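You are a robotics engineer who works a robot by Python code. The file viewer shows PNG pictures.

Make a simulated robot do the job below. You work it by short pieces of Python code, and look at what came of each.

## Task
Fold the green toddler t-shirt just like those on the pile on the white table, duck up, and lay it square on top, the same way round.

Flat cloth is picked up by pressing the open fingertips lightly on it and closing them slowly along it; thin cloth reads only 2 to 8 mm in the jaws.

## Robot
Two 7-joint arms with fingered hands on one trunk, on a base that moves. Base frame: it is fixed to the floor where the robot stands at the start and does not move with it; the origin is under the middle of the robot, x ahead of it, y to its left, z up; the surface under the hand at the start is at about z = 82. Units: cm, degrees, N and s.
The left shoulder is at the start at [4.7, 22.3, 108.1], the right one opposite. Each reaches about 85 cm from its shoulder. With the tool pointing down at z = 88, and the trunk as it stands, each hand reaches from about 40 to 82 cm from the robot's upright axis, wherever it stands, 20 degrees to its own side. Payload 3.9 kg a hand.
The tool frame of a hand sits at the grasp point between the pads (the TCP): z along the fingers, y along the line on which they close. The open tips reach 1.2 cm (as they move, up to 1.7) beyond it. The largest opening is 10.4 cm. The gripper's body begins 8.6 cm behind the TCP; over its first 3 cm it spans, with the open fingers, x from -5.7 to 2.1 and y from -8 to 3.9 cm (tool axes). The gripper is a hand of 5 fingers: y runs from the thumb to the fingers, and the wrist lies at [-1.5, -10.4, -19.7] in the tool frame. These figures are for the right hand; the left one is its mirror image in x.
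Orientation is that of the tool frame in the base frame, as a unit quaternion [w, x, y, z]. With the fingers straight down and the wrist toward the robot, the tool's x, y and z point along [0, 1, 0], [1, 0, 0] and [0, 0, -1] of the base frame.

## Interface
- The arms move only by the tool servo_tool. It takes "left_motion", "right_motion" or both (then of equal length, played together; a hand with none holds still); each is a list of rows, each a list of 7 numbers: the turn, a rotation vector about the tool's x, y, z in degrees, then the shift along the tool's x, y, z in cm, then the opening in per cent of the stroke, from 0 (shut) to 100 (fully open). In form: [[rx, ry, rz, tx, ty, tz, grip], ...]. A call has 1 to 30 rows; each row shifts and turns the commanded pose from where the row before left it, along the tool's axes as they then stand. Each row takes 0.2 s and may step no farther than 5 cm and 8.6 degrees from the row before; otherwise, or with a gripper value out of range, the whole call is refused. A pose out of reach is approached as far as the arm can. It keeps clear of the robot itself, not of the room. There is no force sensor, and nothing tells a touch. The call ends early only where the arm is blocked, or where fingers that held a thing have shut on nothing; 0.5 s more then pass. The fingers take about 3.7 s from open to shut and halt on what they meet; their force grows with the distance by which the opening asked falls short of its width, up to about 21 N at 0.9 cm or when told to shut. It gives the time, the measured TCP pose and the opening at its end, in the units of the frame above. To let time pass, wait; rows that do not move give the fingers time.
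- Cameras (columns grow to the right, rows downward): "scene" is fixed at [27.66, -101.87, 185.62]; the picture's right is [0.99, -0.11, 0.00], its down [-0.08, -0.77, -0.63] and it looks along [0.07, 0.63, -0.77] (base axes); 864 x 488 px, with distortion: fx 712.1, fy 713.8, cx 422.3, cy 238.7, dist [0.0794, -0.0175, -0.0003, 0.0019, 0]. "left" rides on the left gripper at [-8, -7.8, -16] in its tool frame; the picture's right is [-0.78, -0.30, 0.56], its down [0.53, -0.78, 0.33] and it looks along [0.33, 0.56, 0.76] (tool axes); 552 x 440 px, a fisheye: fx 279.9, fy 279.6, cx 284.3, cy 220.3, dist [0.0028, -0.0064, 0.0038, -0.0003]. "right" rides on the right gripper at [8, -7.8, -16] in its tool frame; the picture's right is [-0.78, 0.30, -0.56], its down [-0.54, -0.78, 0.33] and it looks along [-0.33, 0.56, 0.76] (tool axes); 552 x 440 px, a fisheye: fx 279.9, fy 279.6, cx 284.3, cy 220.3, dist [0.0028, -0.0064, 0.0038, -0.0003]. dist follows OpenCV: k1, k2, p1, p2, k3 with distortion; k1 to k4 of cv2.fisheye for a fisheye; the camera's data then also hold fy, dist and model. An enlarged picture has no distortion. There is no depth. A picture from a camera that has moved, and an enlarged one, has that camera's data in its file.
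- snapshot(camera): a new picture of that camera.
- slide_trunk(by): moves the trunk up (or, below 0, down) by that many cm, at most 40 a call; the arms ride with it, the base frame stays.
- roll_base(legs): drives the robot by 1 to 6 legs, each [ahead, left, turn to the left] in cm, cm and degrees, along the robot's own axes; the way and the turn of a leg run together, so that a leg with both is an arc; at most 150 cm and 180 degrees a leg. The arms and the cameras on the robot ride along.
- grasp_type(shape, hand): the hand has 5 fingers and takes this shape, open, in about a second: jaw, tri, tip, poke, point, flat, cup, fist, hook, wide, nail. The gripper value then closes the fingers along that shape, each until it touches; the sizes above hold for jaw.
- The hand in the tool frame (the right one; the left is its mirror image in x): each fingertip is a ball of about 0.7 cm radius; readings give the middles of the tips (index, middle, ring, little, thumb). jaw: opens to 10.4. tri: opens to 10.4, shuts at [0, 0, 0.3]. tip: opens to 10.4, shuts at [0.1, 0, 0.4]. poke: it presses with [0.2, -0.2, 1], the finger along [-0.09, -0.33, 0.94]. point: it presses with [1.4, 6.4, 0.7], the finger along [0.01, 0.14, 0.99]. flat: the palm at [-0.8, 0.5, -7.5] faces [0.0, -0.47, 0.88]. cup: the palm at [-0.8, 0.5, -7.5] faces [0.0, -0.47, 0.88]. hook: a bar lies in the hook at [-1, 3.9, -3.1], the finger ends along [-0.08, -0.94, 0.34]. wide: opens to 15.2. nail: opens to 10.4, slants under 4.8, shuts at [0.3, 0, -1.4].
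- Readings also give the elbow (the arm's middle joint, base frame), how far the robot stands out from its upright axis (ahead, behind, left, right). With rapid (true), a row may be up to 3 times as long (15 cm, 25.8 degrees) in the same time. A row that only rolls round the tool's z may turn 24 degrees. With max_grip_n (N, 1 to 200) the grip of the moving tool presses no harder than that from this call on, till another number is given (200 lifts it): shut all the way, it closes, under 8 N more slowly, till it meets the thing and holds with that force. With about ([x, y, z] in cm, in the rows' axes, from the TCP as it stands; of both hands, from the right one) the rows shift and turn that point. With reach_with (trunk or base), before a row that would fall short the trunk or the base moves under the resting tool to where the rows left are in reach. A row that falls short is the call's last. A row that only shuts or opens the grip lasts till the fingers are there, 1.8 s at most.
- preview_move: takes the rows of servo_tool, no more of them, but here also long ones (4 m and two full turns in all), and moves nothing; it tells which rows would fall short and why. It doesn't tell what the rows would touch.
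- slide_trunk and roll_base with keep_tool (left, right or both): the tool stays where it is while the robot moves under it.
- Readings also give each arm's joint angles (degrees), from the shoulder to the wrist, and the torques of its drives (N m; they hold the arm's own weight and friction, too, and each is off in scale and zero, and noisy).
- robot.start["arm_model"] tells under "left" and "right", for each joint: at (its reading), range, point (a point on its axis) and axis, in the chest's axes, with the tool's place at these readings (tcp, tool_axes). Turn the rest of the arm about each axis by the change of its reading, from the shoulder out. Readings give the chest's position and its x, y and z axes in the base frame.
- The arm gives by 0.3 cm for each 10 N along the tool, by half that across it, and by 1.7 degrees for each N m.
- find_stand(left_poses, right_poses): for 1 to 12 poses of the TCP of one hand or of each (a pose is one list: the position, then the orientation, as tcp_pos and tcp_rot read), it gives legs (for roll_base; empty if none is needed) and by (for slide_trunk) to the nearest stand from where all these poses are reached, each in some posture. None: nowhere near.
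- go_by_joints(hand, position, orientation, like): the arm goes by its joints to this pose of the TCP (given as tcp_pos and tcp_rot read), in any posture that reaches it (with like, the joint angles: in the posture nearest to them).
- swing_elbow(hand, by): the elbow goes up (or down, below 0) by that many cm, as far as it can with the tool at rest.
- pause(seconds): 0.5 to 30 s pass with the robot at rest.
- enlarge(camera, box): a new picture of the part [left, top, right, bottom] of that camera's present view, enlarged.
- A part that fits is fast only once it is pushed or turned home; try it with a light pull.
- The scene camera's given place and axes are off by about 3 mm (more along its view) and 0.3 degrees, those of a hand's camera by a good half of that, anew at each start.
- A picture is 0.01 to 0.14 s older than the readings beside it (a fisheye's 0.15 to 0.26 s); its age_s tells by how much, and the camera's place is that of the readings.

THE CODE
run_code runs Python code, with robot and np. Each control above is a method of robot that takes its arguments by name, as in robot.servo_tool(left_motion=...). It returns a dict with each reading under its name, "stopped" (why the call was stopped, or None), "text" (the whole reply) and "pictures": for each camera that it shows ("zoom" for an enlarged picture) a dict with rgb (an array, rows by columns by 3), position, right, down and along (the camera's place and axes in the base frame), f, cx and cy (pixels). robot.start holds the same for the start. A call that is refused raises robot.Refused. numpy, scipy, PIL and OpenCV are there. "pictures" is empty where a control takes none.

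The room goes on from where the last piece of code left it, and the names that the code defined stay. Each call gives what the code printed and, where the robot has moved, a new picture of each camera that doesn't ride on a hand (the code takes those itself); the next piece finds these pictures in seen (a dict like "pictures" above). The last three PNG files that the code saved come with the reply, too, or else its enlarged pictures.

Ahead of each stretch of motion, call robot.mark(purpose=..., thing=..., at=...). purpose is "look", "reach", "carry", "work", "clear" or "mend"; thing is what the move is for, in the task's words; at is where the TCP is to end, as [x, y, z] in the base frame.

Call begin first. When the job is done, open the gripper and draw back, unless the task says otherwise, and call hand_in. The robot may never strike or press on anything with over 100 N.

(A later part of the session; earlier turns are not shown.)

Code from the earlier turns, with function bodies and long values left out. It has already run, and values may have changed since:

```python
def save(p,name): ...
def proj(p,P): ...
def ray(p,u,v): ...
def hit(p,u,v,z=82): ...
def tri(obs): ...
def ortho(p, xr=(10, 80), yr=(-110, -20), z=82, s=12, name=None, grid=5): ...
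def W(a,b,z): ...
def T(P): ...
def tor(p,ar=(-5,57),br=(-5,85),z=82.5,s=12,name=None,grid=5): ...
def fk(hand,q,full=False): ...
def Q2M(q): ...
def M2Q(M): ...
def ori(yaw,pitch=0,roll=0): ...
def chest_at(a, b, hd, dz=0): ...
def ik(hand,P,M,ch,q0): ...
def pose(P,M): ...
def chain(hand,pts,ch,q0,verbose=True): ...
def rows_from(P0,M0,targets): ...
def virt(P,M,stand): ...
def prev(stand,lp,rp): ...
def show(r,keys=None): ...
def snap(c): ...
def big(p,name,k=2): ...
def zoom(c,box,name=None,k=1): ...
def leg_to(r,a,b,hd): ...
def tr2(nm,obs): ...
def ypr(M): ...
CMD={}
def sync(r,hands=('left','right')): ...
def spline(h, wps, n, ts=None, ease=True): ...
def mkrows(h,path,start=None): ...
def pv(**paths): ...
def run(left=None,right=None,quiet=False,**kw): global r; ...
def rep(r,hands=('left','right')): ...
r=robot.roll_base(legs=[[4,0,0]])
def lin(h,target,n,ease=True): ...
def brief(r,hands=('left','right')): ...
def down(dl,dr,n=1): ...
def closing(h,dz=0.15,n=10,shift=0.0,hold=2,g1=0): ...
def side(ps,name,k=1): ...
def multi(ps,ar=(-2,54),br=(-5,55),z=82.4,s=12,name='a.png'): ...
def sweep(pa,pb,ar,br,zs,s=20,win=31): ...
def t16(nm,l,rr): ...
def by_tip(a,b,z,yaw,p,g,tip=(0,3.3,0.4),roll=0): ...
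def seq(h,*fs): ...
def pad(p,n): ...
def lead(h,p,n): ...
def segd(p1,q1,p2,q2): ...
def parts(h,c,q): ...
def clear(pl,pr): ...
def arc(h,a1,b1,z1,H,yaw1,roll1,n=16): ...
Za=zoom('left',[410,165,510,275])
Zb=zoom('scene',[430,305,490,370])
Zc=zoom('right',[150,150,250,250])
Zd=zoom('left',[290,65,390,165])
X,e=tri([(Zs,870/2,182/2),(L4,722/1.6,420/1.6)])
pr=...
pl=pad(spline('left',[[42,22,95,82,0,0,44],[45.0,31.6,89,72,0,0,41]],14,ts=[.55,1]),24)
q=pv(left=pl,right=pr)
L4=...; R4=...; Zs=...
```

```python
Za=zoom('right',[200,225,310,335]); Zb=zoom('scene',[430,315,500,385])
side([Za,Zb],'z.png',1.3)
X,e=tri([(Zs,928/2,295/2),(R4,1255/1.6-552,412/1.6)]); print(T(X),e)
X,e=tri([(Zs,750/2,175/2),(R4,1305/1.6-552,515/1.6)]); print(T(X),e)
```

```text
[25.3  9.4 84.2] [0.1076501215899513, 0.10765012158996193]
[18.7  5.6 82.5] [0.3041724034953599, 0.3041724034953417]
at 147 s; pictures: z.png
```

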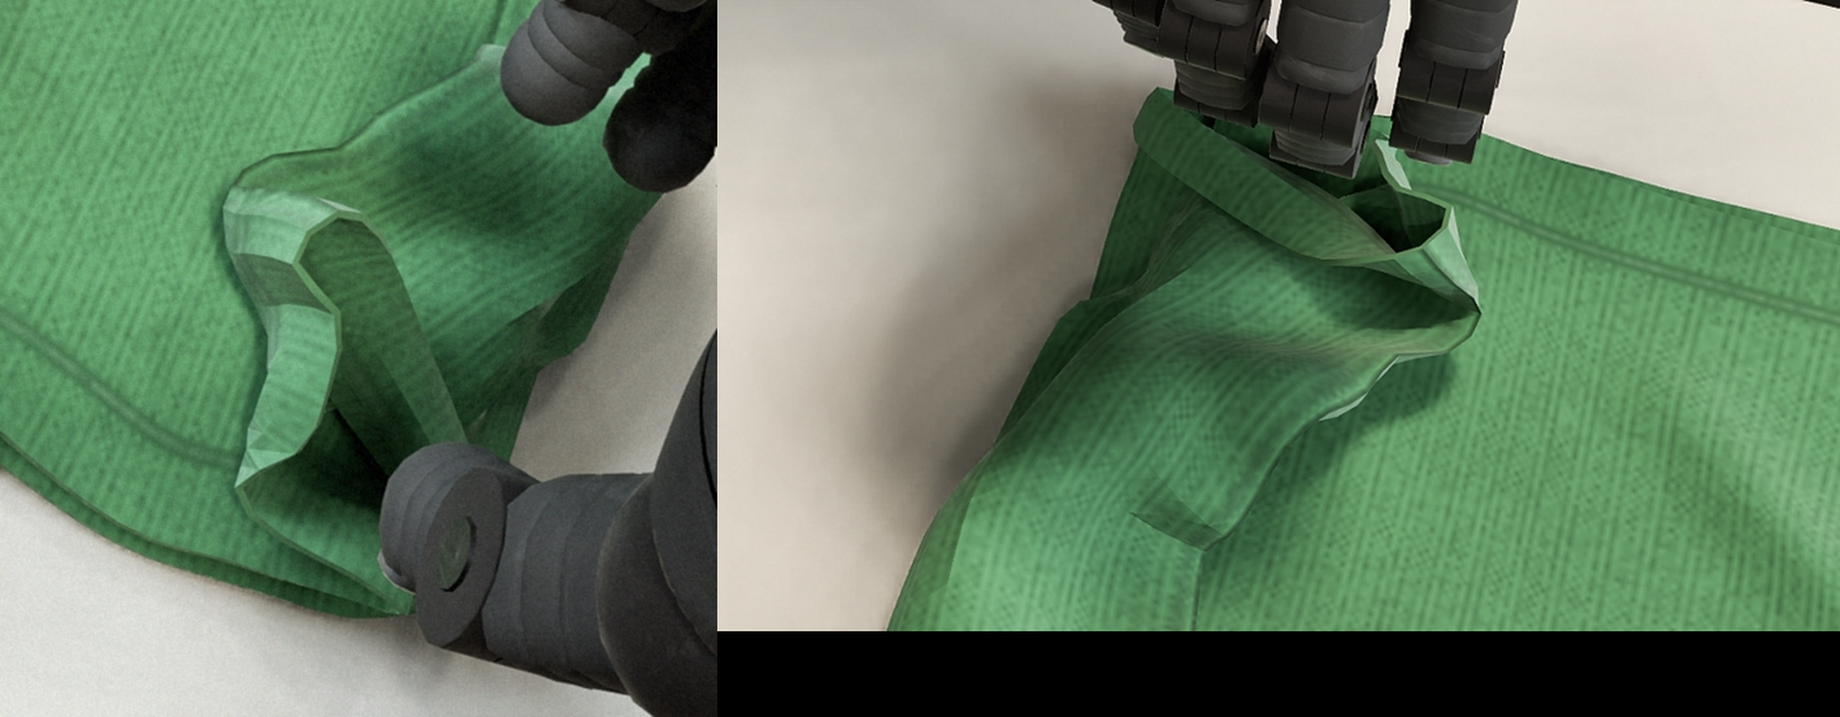

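```python
tF=(-0.25,2.8,0.4)
pr=spline('right',[by_tip(22.8,12.3,87,90,-18,40,tF),by_tip(22.9,11.8,84.1,90,-20,40,tF),by_tip(23.3,8,83.9,90,-22,40,tF),by_tip(23.6,4.3,83.6,90,-25,40,tF),by_tip(24.5,3.5,88,90,-20,42,tF),[27,4,92,75,-8,0,46]],24,ts=[.17,.3,.48,.66,.82,1])
pl=seq('left',lambda h:lin(h,[44.85,32.0,83.08,72,0,0,41],7),lambda h:closing(h,dz=0.1,n=13,hold=3))
clear(pl,pr)
q=pv(left=pl,right=pr)
if 'every row' in q['text']:
    run(pl,pr)
    Za=zoom('left',[200,190,370,360]); Zs=zoom('scene',[400,290,600,488]); side([Za,Zs],'z.png',1.2)
```

```text
min clearance (np.float64(11.5), 6, 'fore', 'cam') end (np.float64(14.7), 23, 'fore', 'palm')
every row is in reach

left t 152.8 at [45.03, 31.81, 83.18, 72.34, 0.11, 0.12] err [0.18, -0.19, 0.2, 0.34, 0.11, 0.12] gap 0.46
   q [102.0, 36.2, -106.4, 83.9, 57.8, -64.8, 78.1] tau [15.52, 0.05, 5.68, -0.99, -0.46, -0.04, -0.01]
   tips [[-0.6, 0.95, 0.42], [1.14, 0.9, 0.33], [2.72, 0.41, -0.09], [4.34, 0.64, -1.14], [-0.08, -0.53, 0.05]]
right t 152.8 at [27.22, 3.89, 92.32, 75.01, -8.03, -0.2] err [0.22, -0.11, 0.32, 0.01, -0.03, -0.2] gap 4.7
   q [102.4, 15.6, -83.9, 121.8, -111.0, 93.7, -91.5] tau [11.09, -0.3, 6.77, -0.76, -0.83, 0.09, 0.06]
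   tips [[0.55, 3.06, 0.44], [-1.08, 3.1, 0.4], [-2.7, 3.15, -0.01], [-4.18, 3.32, -1.11], [0.03, -3.18, 0.29]]
at 153 s; pictures: scene, z.png
```

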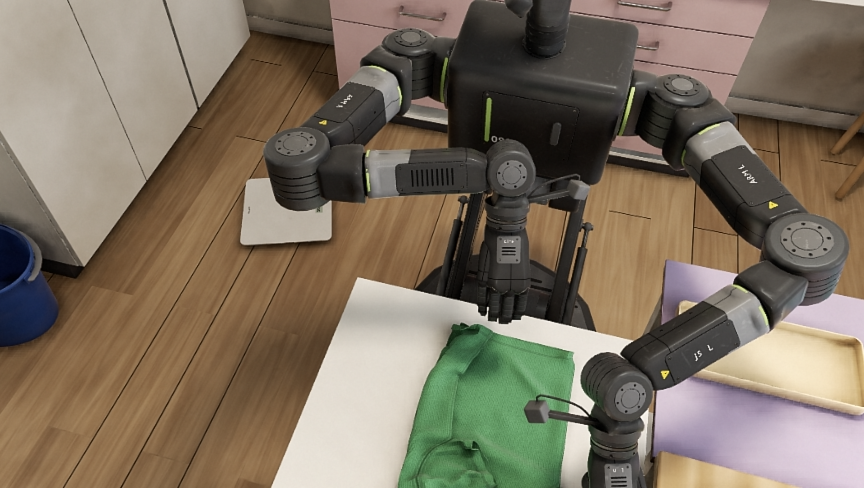

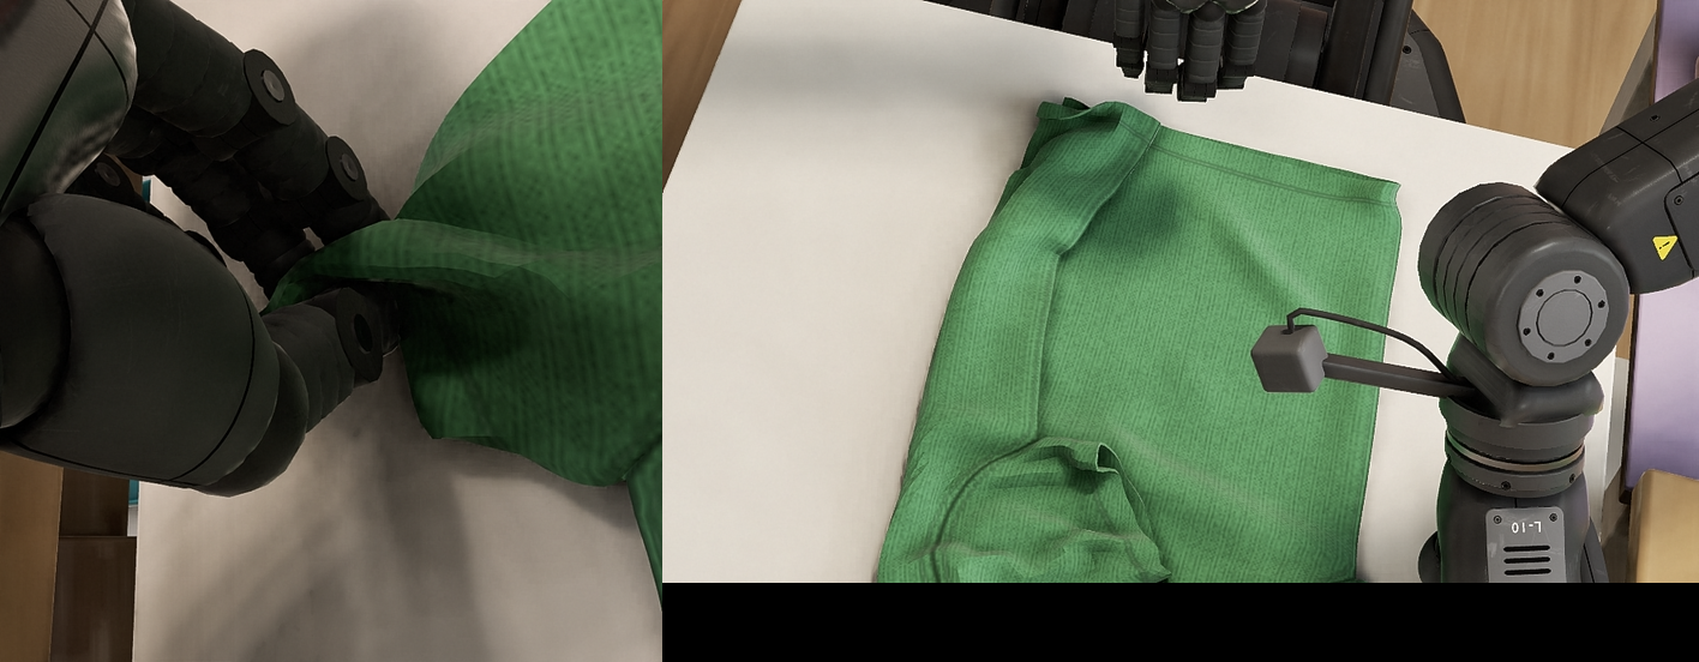

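```python
print(CMD)
S=snap('scene');L=snap('left');R=snap('right')
side([L,R],'hands.png',1.5)
```

```text
{'left': array([44.9, 32. , 83. , 72. ,  0. ,  0. ,  0. ]), 'right': array([27.,  4., 92., 75., -8.,  0., 46.])}
at 153 s; pictures: hands.png
```

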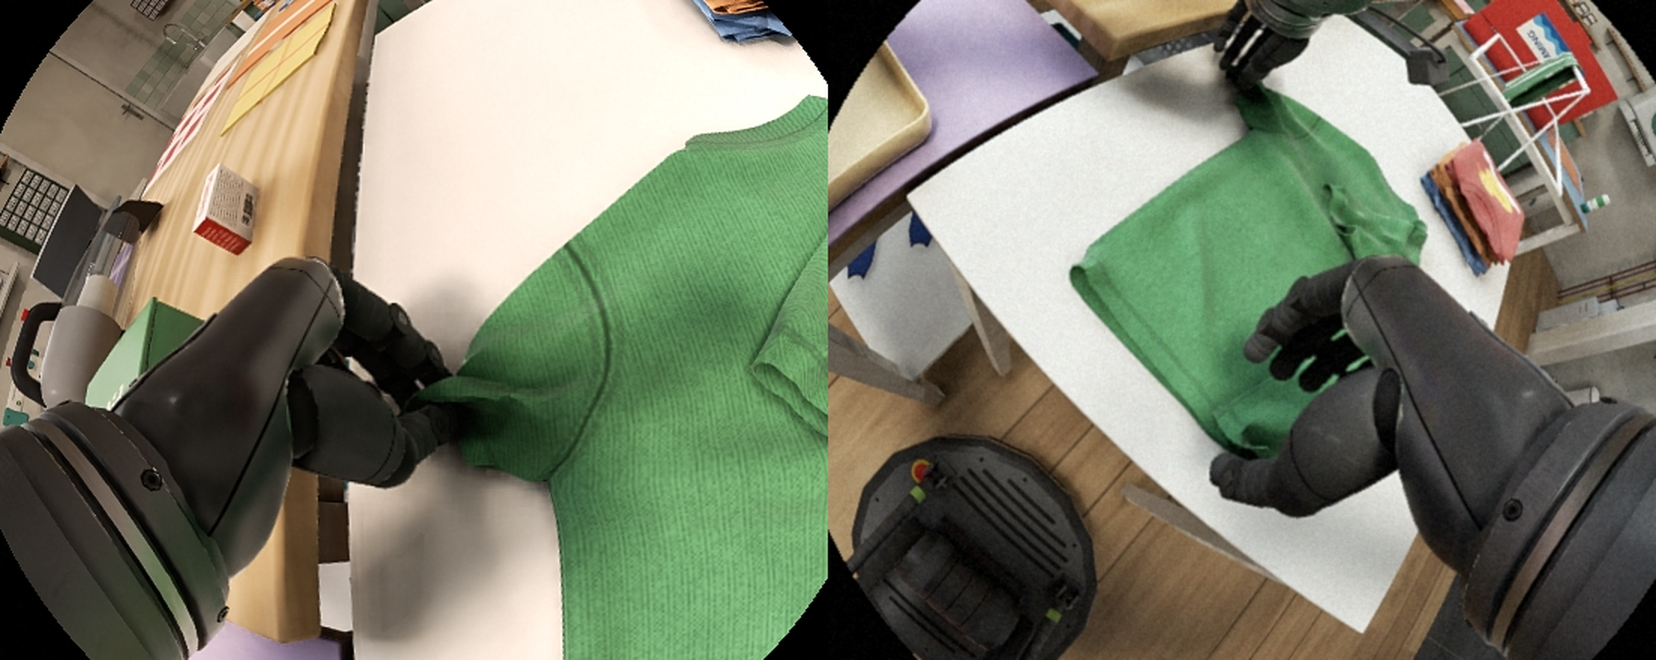

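```python
big(S,'scene.png',2)
multi([R,L,S],br=(-5,55),s=11,z=82.4,name='top.png')
import types
# print the source of the helpers where possible
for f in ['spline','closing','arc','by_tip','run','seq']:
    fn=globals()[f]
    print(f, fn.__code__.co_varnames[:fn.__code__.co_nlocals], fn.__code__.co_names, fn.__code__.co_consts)
```

```text
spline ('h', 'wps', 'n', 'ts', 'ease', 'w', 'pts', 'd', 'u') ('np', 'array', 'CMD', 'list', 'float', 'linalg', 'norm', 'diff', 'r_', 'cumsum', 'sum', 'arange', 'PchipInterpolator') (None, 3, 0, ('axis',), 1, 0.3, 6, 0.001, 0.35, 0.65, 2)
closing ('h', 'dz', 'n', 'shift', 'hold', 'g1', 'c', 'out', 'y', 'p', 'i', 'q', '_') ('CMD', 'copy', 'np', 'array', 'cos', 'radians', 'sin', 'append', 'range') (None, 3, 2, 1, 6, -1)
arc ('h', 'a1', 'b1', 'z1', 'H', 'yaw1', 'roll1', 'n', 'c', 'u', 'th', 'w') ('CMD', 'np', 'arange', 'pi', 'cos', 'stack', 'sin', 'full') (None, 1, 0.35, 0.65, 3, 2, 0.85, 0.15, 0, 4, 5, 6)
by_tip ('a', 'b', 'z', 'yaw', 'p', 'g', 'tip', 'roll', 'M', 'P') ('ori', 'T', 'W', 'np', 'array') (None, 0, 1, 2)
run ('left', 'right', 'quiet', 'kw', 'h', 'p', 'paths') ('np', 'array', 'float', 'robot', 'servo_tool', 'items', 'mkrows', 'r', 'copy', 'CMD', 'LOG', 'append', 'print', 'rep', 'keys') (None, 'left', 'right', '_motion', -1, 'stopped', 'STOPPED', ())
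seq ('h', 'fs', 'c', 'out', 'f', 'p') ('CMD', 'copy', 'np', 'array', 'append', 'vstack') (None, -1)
at 153 s; pictures: scene.png, top.png
```

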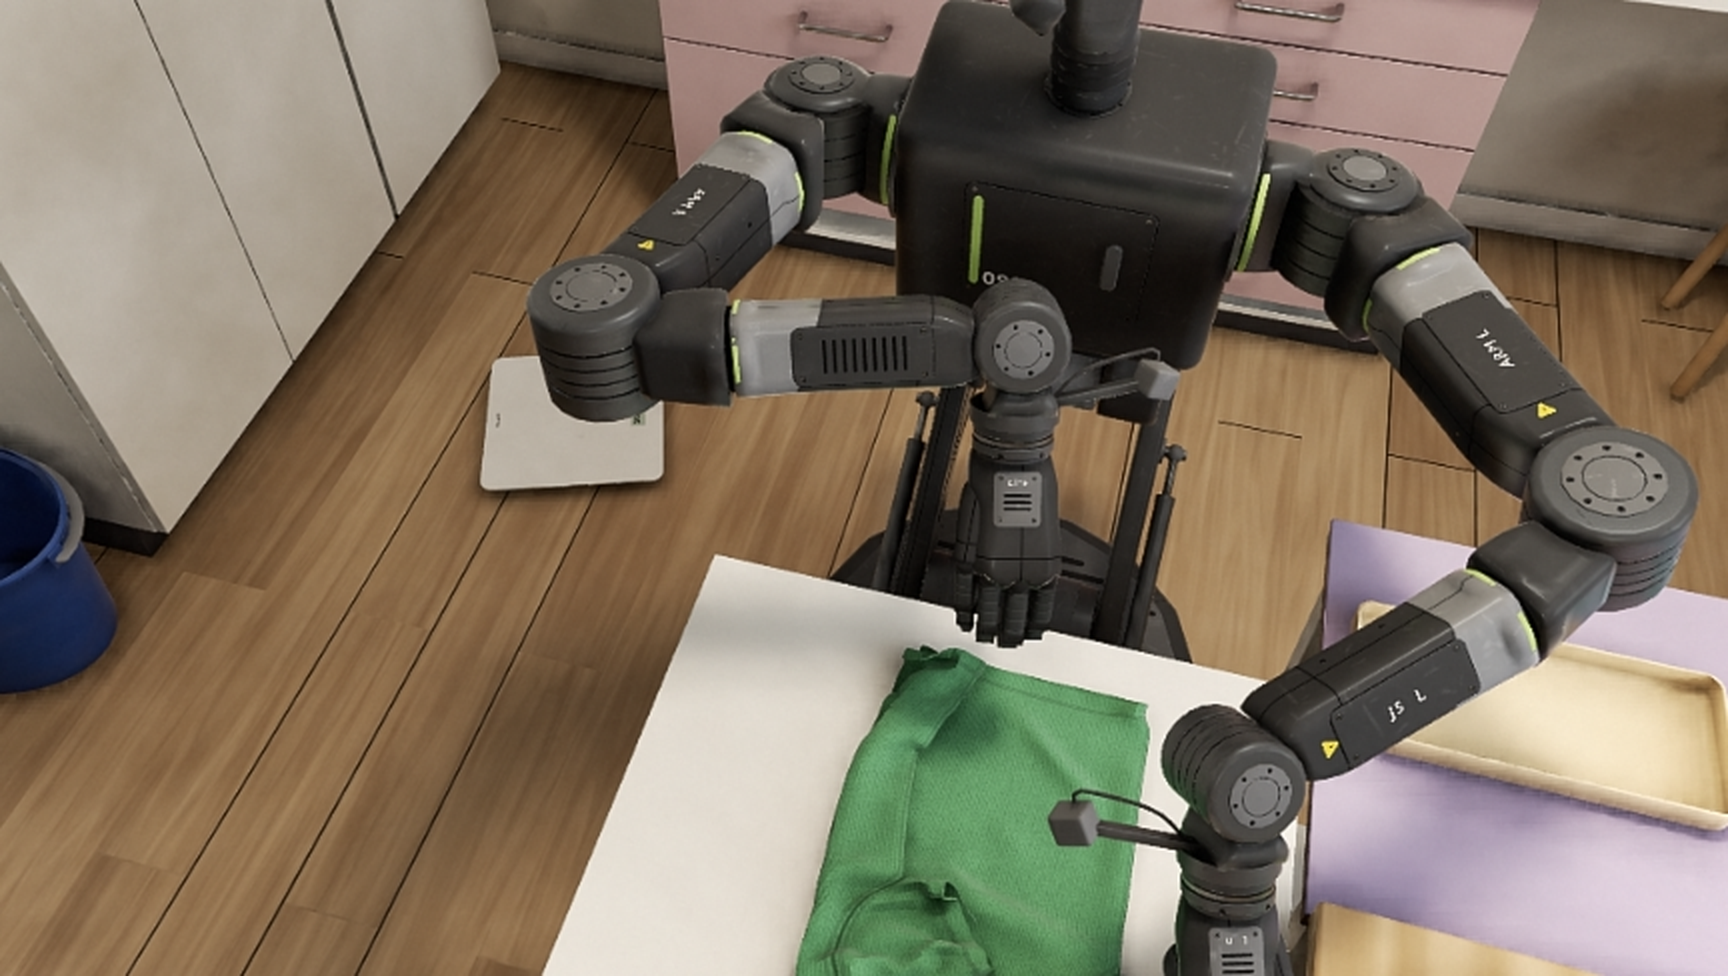

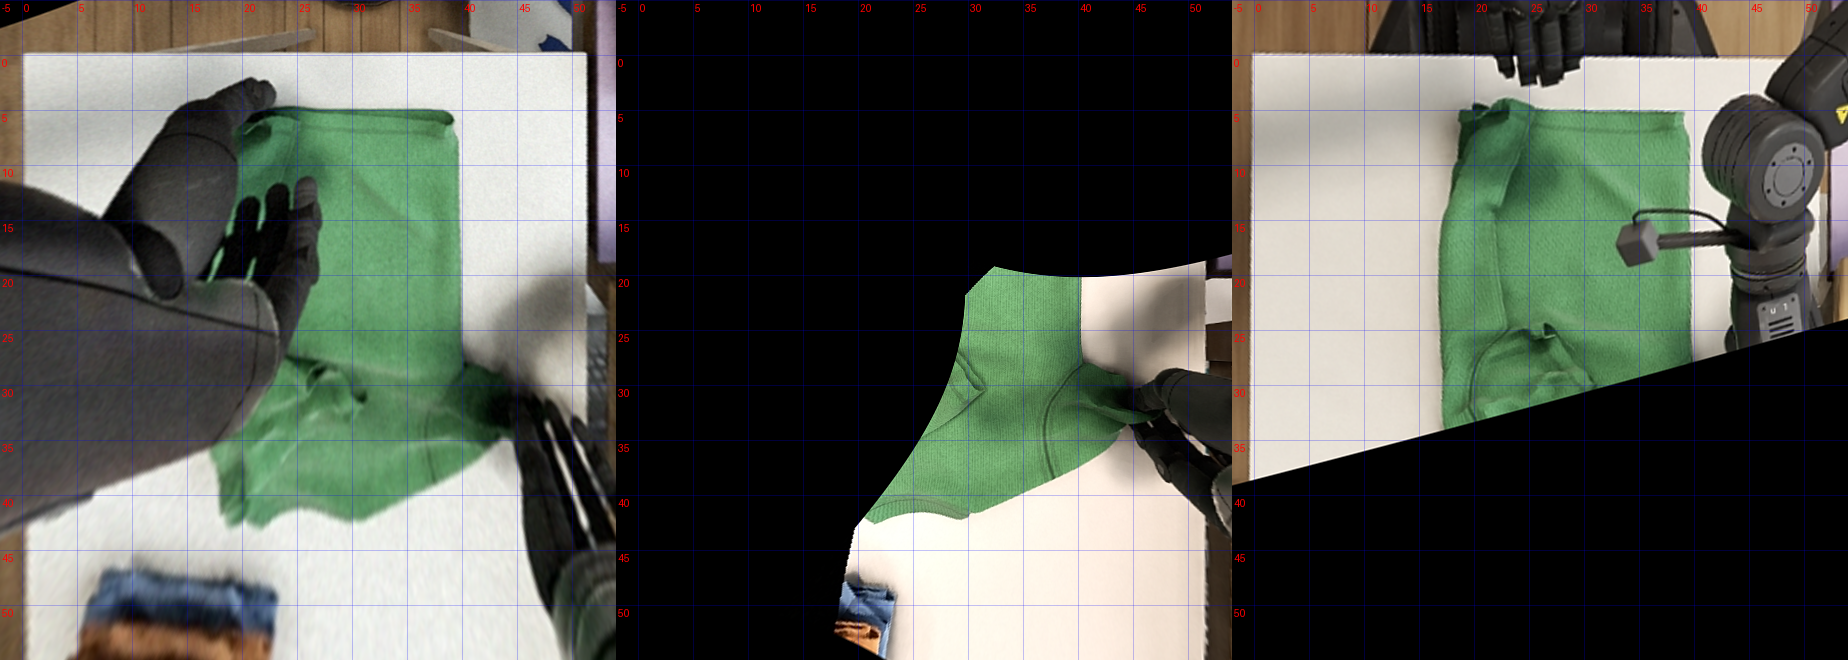

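```python
pl=spline('left',[[44,32,85.2,73,0,8,0],[40.5,32,89,80,0,30,0],[35.5,32,90.2,88,0,44,0],[31,32,89.2,92,0,48,0]],16)
pr=spline('right',[[8,3,93,65,-8,0,46]],16)
q=pv(left=pl,right=pr); print(q['text'][:600]); print(clear(pl,pr))
print(r['text'][:1500])
```

```text
Traceback (most recent call last):
  File "code67", line 4, in <module>
    q=pv(left=pl,right=pr); print(q['text'][:600]); print(clear(pl,pr))
  File "code13", line 27, in pv
    r=robot.preview_move(**{h+'_motion':mkrows(h,p) for h,p in paths.items()}); print(r['text'].split('left fingertips')[0].split('right fingertips')[0]); return r
                                        ~~~~~~^^^^^
  File "code13", line 25, in mkrows
    return rows_from(W(*c[:3]),ori(*c[3:6]),[(W(*p[:3]),ori(*p[3:6]),float(np.clip(p[6],0,100))) for p in path])
                               ~~~^^^^^^^^^
  File "code5", line 24, in ori
    return M@R.from_euler('x',-pitch,degrees=True).as_matrix()@R.from_euler('y',roll,degrees=True).as_matrix()
             ^^^^^^^^^^^^
AttributeError: 'dict' object has no attribute 'from_euler'
at 153 s; pictures: none, as the robot has not moved
```

```python
R0=R; L0=L; S0=S
from scipy.spatial.transform import Rotation as R
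used=[k for k,v in globals().items() if isinstance(v,types.FunctionType) and any(n in v.__code__.co_names for n in ('S','L'))]
print(used)
q=pv(left=pl,right=pr); print(clear(pl,pr))
print(r['text'][:1800])
```

```text
[]
every row is in reach

min clearance (np.float64(10.7), 15, 'fore', 'palm') end (np.float64(10.7), 15, 'fore', 'palm')
None
t: 152.8
left_tcp_pos: [54.81, -71.74, 83.18]
left_tcp_rot: [0.001, 1.0, -0.03, 0.001]
left_finger_gap: 0.46
left_shape: jaw
left_fingertips: [[-0.6, 0.95, 0.42], [1.14, 0.9, 0.33], [2.72, 0.41, -0.09], [4.34, 0.64, -1.14], [-0.08, -0.53, 0.05]]
left_joint angles: [102.0, 36.2, -106.4, 83.9, 57.8, -64.8, 78.1]
left_joint torques: [15.52, 0.05, 5.68, -0.99, -0.46, -0.04, -0.01]
left_elbow: [83.6, -48.6, 109.8]
right_tcp_pos: [48.24, -39.28, 92.32]
right_tcp_rot: [-0.07, 0.996, -0.053, 0.002]
right_finger_gap: 4.7
right_shape: jaw
right_fingertips: [[0.55, 3.06, 0.44], [-1.08, 3.1, 0.4], [-2.7, 3.15, -0.01], [-4.18, 3.32, -1.11], [0.03, -3.18, 0.29]]
right_joint angles: [102.4, 15.6, -83.9, 121.8, -111.0, 93.7, -91.5]
right_joint torques: [11.09, -0.3, 6.77, -0.76, -0.83, 0.09, 0.06]
right_elbow: [17.8, -26.5, 111.2]
left joints allow a turn about the tool's z of: [110.0, -90.0]
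right joints allow a turn about the tool's z of: [340.0, -60.0]
trunk travel left (down, up): [-20.2, 18.9]
robot x, y, heading: [58.65, -4.04, -112.3]
stands out: [69.0, 41.0, 48.0, 36.0]
chest position: [58.4, -4.5, 108.56]
chest axes: [[-0.3747, -0.918, -0.13], [0.9259, -0.3778, -0.0008], [-0.0484, -0.1207, 0.9915]]
at 153 s; pictures: scene
```

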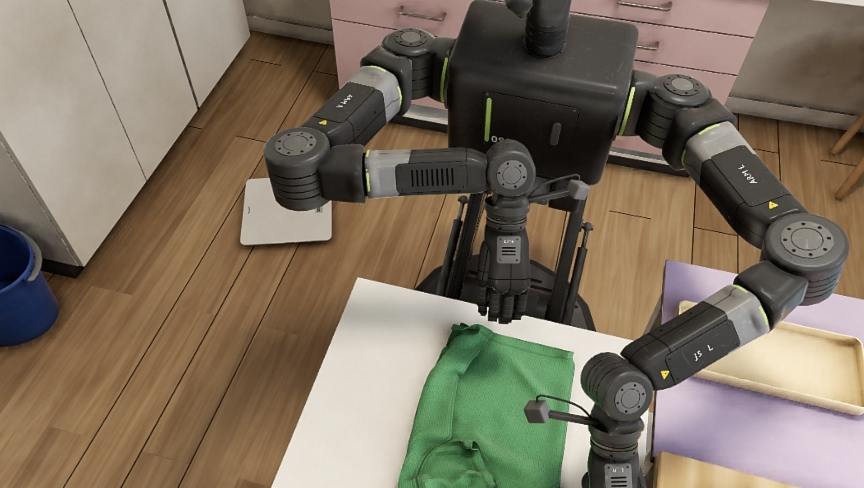

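```python
robot.mark(purpose="work",thing="green t-shirt: fold the second side in",at=[float(x) for x in W(26,32,88.2)])
run(pl,pr)
S1=snap('scene');L1=snap('left');R1=snap('right')
side([L1,R1],'hands.png',1.5)
multi([R1,L1,S1],br=(-5,55),s=11,z=82.4,name='top.png')
zoom('scene',[380,290,660,488],'z.png',1)
```

```text
left t 157.3 at [31.16, 31.8, 89.22, 92.01, -0.34, 48.14] err [0.16, -0.2, 0.02, 0.01, -0.34, 0.14] gap 0.29
   q [105.9, -3.0, -114.8, 60.4, 55.0, -90.7, 49.2] tau [19.61, 1.4, 4.69, -2.48, -1.1, -0.36, 0.1]
   tips [[-0.6, 1.07, 0.54], [1.15, 0.93, 0.37], [2.65, 0.29, 0.0], [4.27, 0.44, -1.22], [-0.2, -0.52, 0.11]]
right t 157.3 at [8.22, 2.93, 93.27, 65.1, -8.03, 0.15] err [0.22, -0.07, 0.27, 0.1, -0.03, 0.15] gap 4.7
   q [99.5, 57.7, -76.4, 138.5, -101.7, 82.7, -124.5] tau [8.89, -0.17, 6.01, -1.48, -0.61, -0.26, -0.02]
   tips [[0.55, 3.06, 0.44], [-1.08, 3.1, 0.4], [-2.7, 3.15, -0.01], [-4.18, 3.32, -1.11], [0.03, -3.18, 0.29]]
at 157 s; pictures: scene, hands.png, top.png, z.png
```

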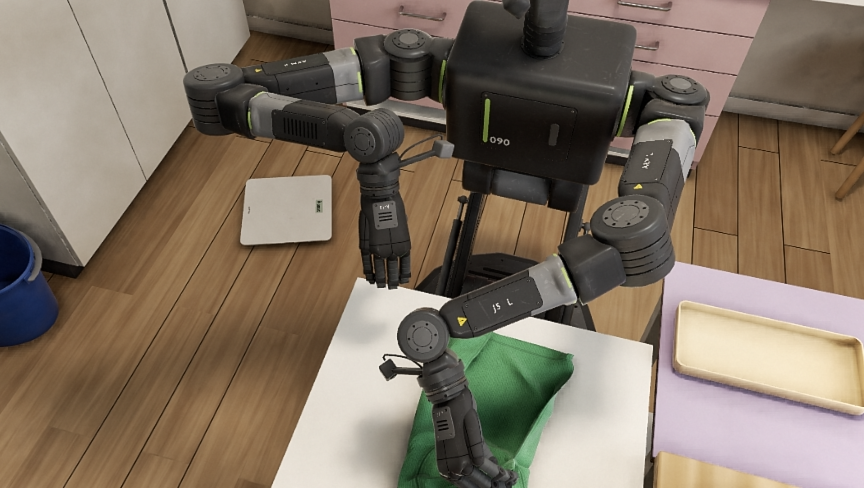

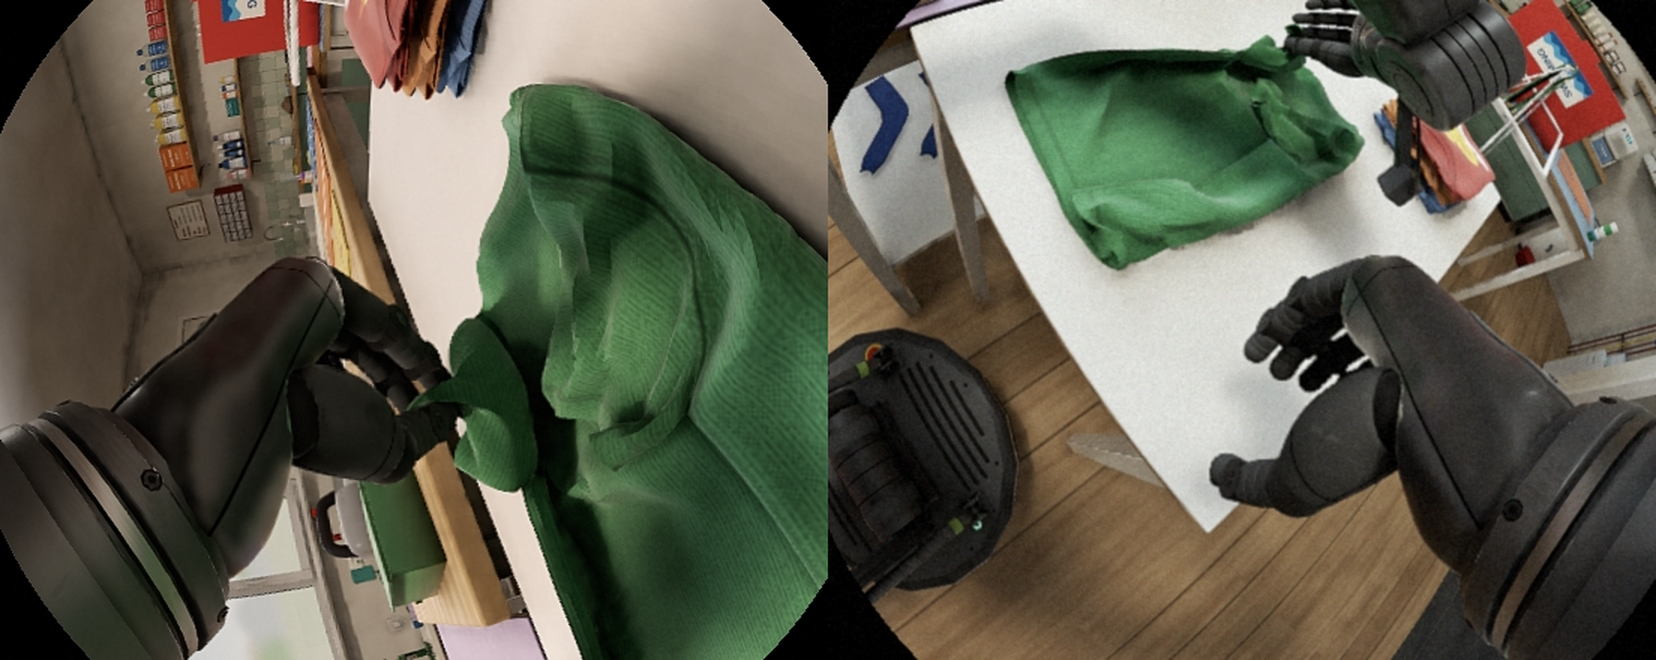

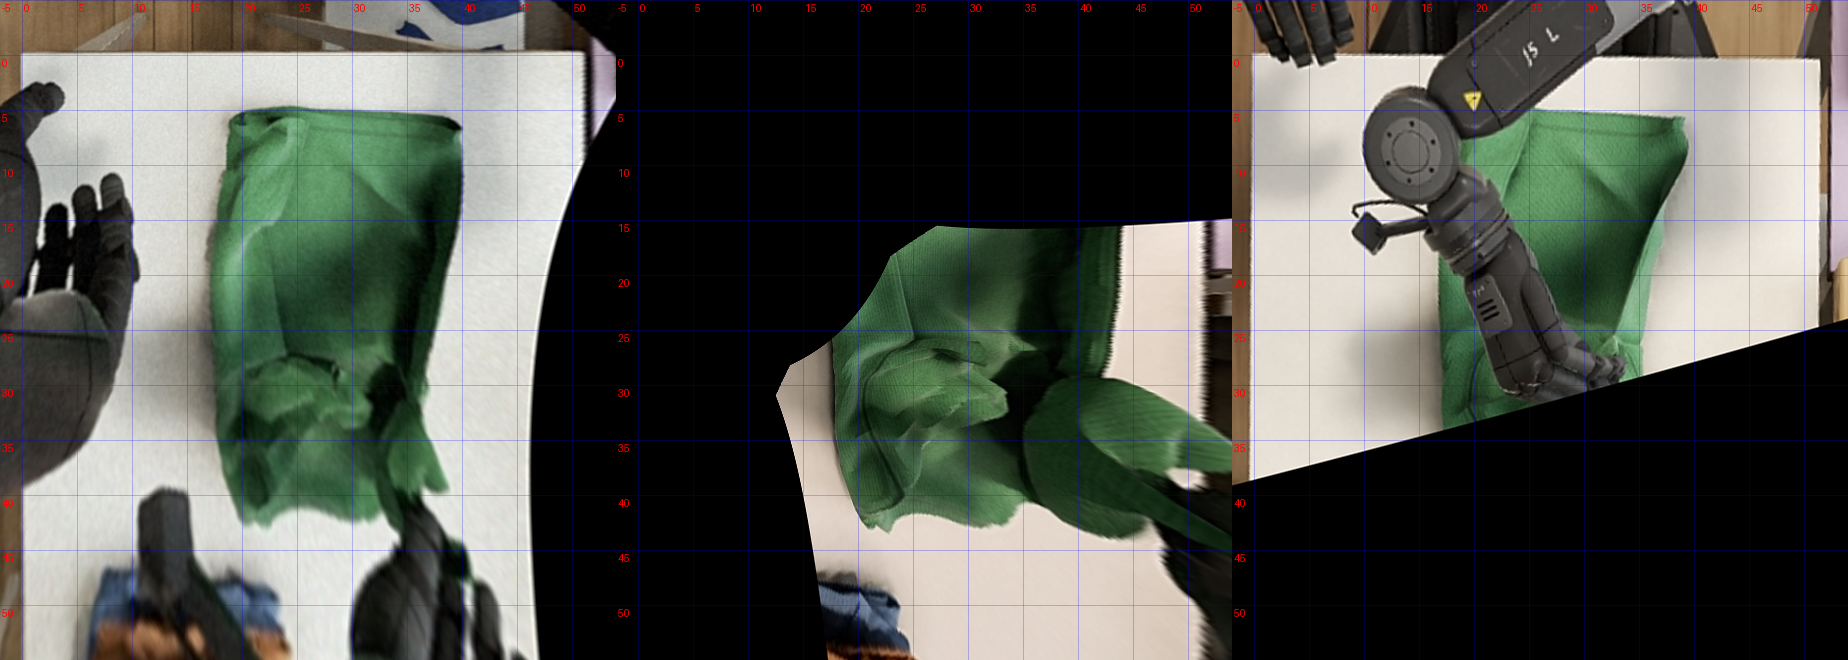

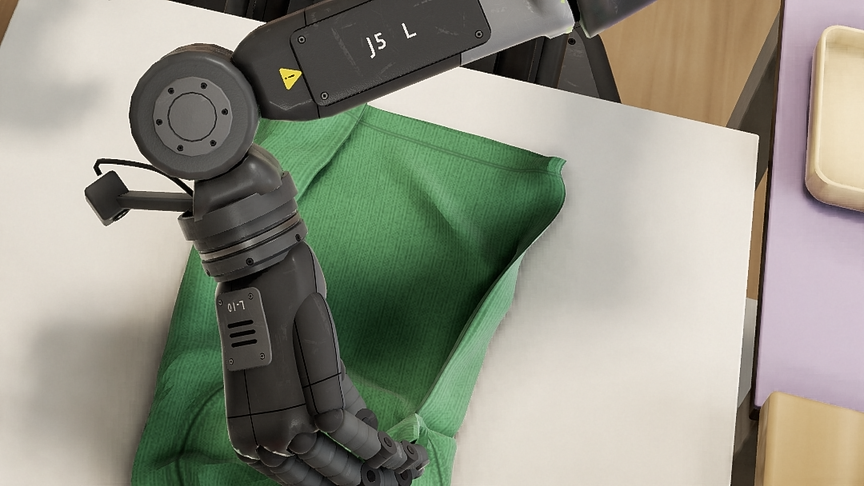

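```python
pl=spline('left',[[26,31.8,88.1,97,0,50,0]],7)
pr=spline('right',[[4,3,93,65,-8,0,46]],7)
q=pv(left=pl,right=pr); print(clear(pl,pr)); print(clear(pl,np.array([CMD['right']]*7)))
```

```text
every row is in reach

min clearance (np.float64(9.1), 6, 'fore', 'fing') end (np.float64(9.1), 6, 'fore', 'fing')
None
min clearance (np.float64(7.0), 6, 'fore', 'palm') end (np.float64(7.0), 6, 'fore', 'palm')
None
at 157 s; pictures: scene
```

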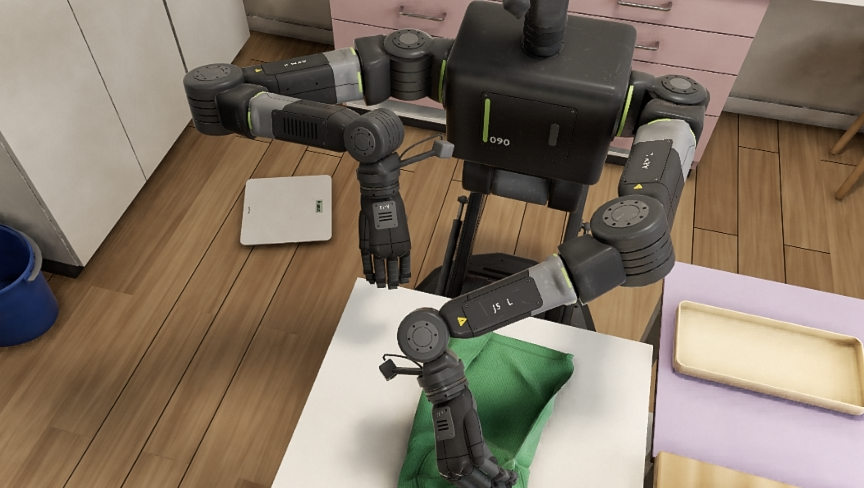

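```python
run(pl,None)
S1=snap('scene');L1=snap('left');R1=snap('right')
side([L1,R1],'hands.png',1.5)
multi([R1,L1,S1],br=(-5,55),s=11,z=83,name='top.png')
zoom('scene',[380,290,660,488],'z.png',1)
```

```text
left t 159.2 at [26.2, 31.53, 88.11, 96.75, -0.21, 49.91] err [0.2, -0.27, 0.01, -0.25, -0.21, -0.09] gap 0.29
   q [97.7, -8.1, -103.8, 54.5, 41.1, -93.9, 42.3] tau [18.75, 1.06, 4.49, -1.15, -1.05, -0.29, 0.14]
   tips [[-0.6, 1.07, 0.54], [1.15, 0.93, 0.37], [2.65, 0.29, 0.0], [4.27, 0.44, -1.22], [-0.24, -0.38, 0.21]]
at 159 s; pictures: scene, hands.png, top.png, z.png
```

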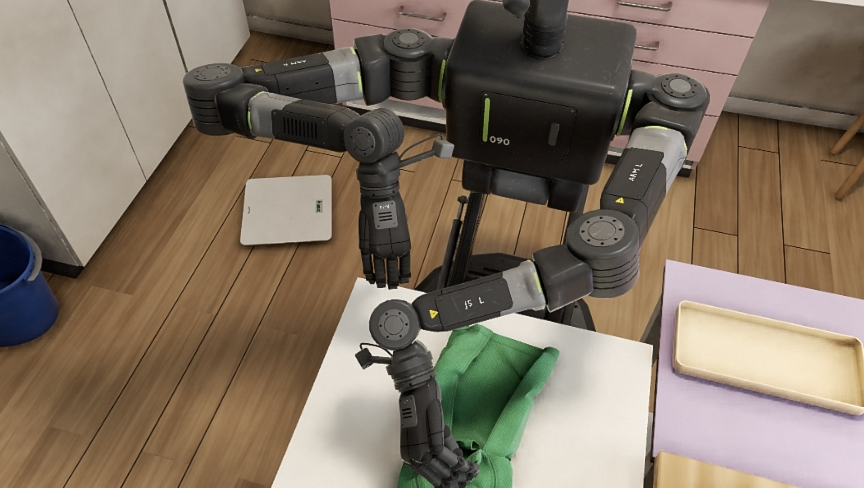

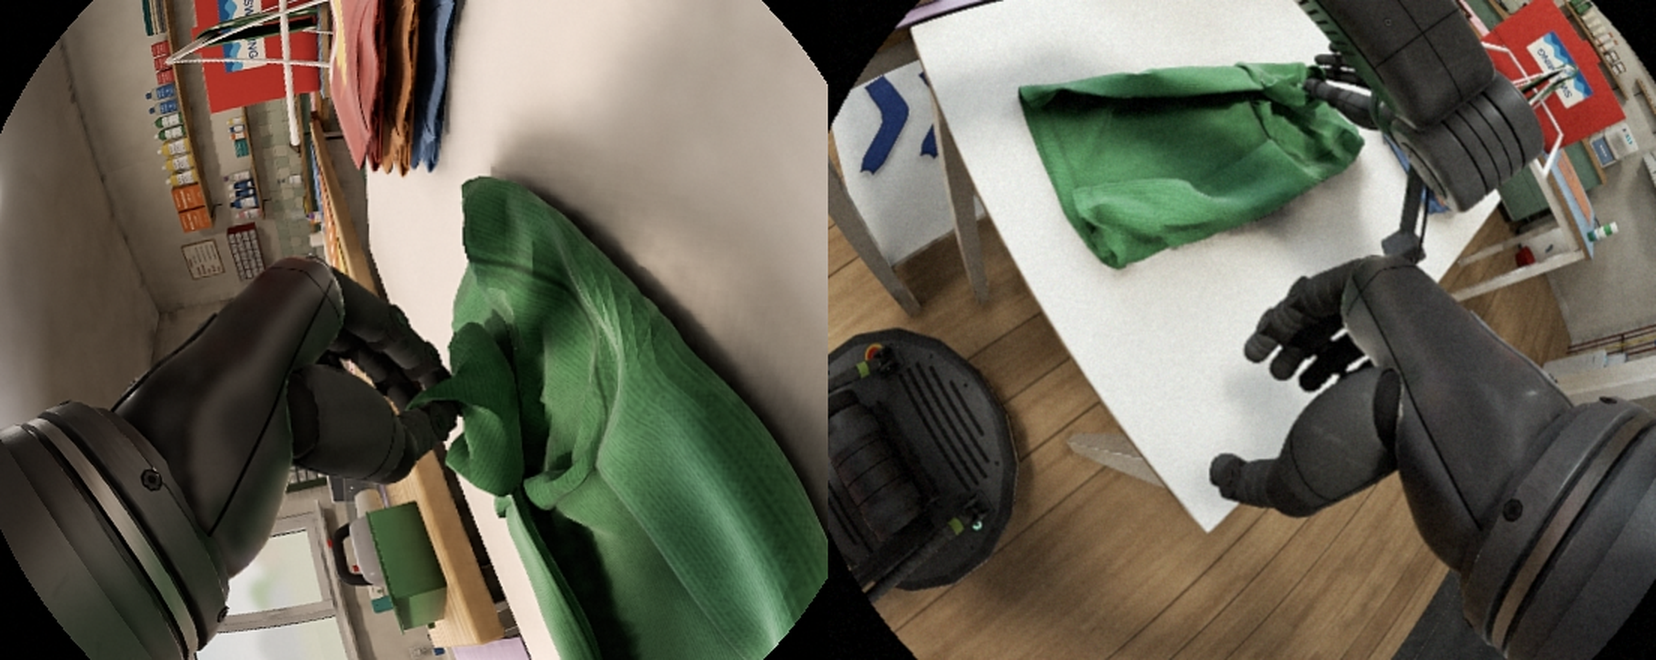

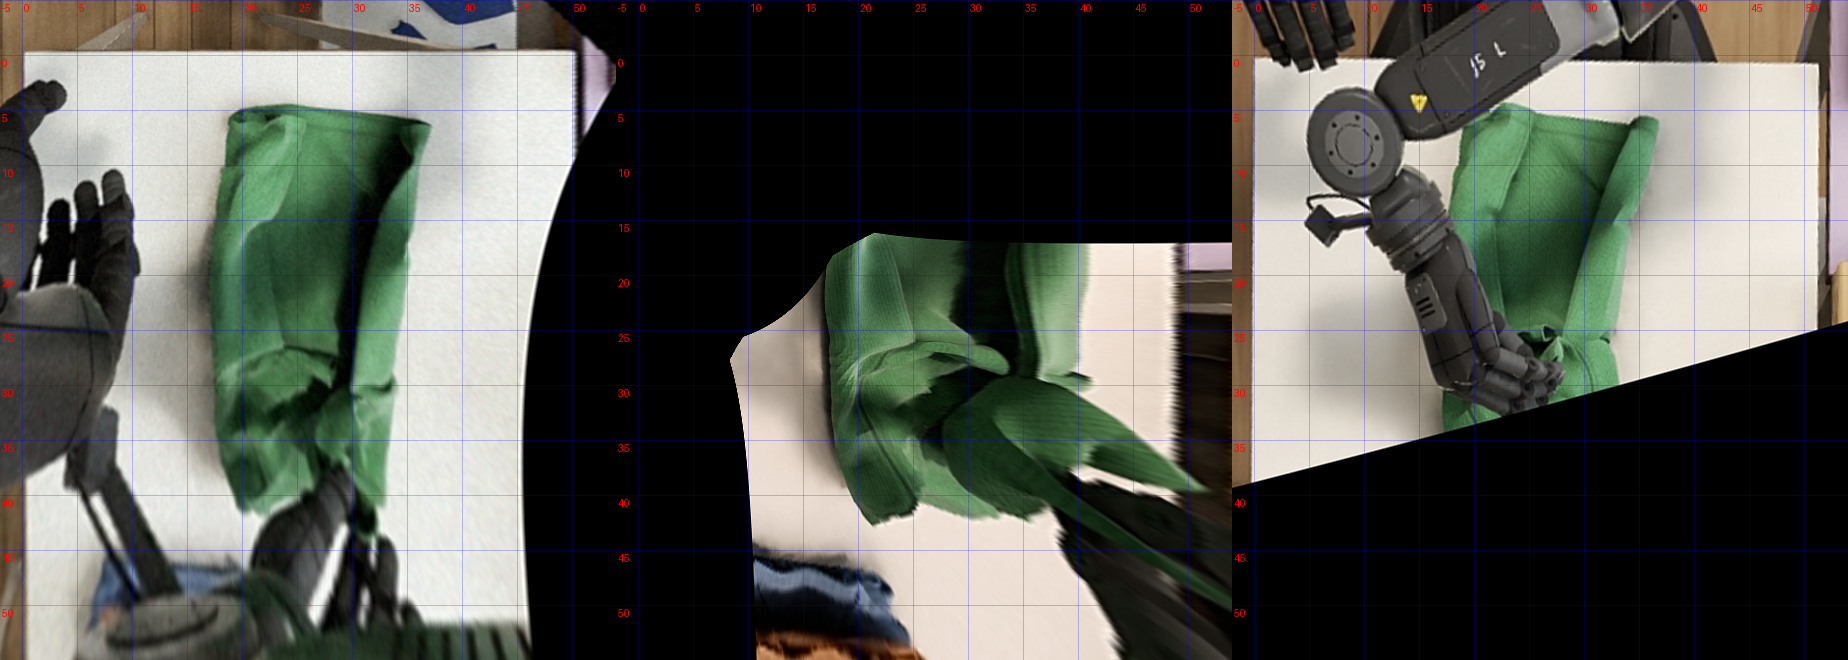

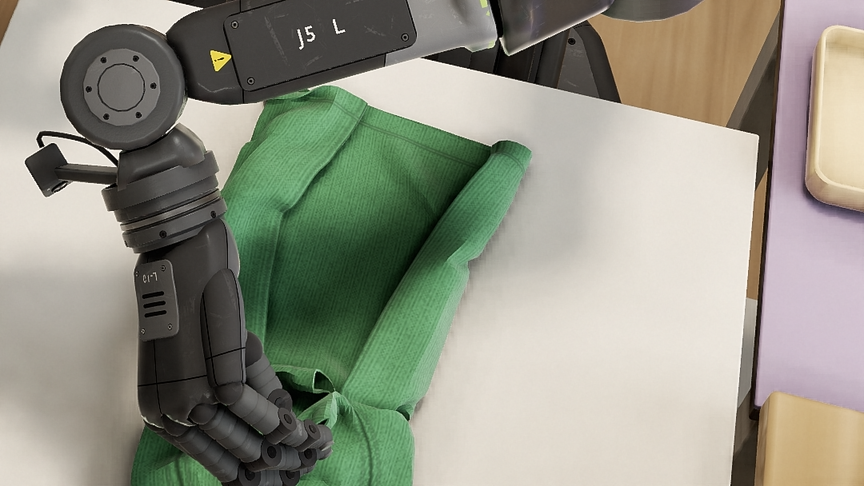

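```python
robot.mark(purpose="clear",thing="green t-shirt: let go of the sleeve",at=[float(x) for x in W(33,20,94)])
pl=seq('left',lambda h:lin(h,[25.6,31.8,87.7,97,0,50,42],7,False),
       lambda h:spline(h,[[24.6,31.8,89.5,97,0,42,44],[26,30,93,97,0,22,44],[33,20,94,100,0,0,44]],13))
q=pv(left=pl); clear(pl,np.array([CMD['right']]*len(pl)))
run(pl,None)
S1=snap('scene');L1=snap('left');R1=snap('right')
side([L1,R1],'hands.png',1.5)
multi([R1,L1,S1],br=(-5,55),s=11,z=83,name='top.png')
zoom('scene',[380,290,660,488],'z.png',1)
```

```text
every row is in reach

min clearance (np.float64(6.8), 5, 'fore', 'fing') end (np.float64(15.8), 19, 'cam', 'palm')
left t 165.0 at [33.18, 19.76, 94.02, 100.11, 0.25, -0.05] err [0.18, -0.24, 0.02, 0.11, 0.25, -0.05] gap 4.55
   q [84.3, 34.7, -62.9, 110.7, 53.4, -92.7, 56.5] tau [15.88, 0.59, 6.33, 0.23, -0.57, 0.41, -0.04]
   tips [[-0.55, 3.03, 0.47], [1.1, 2.97, 0.38], [2.75, 3.14, 0.0], [4.23, 3.38, -1.22], [-0.04, -3.06, 0.24]]
at 165 s; pictures: scene, hands.png, top.png, z.png
```

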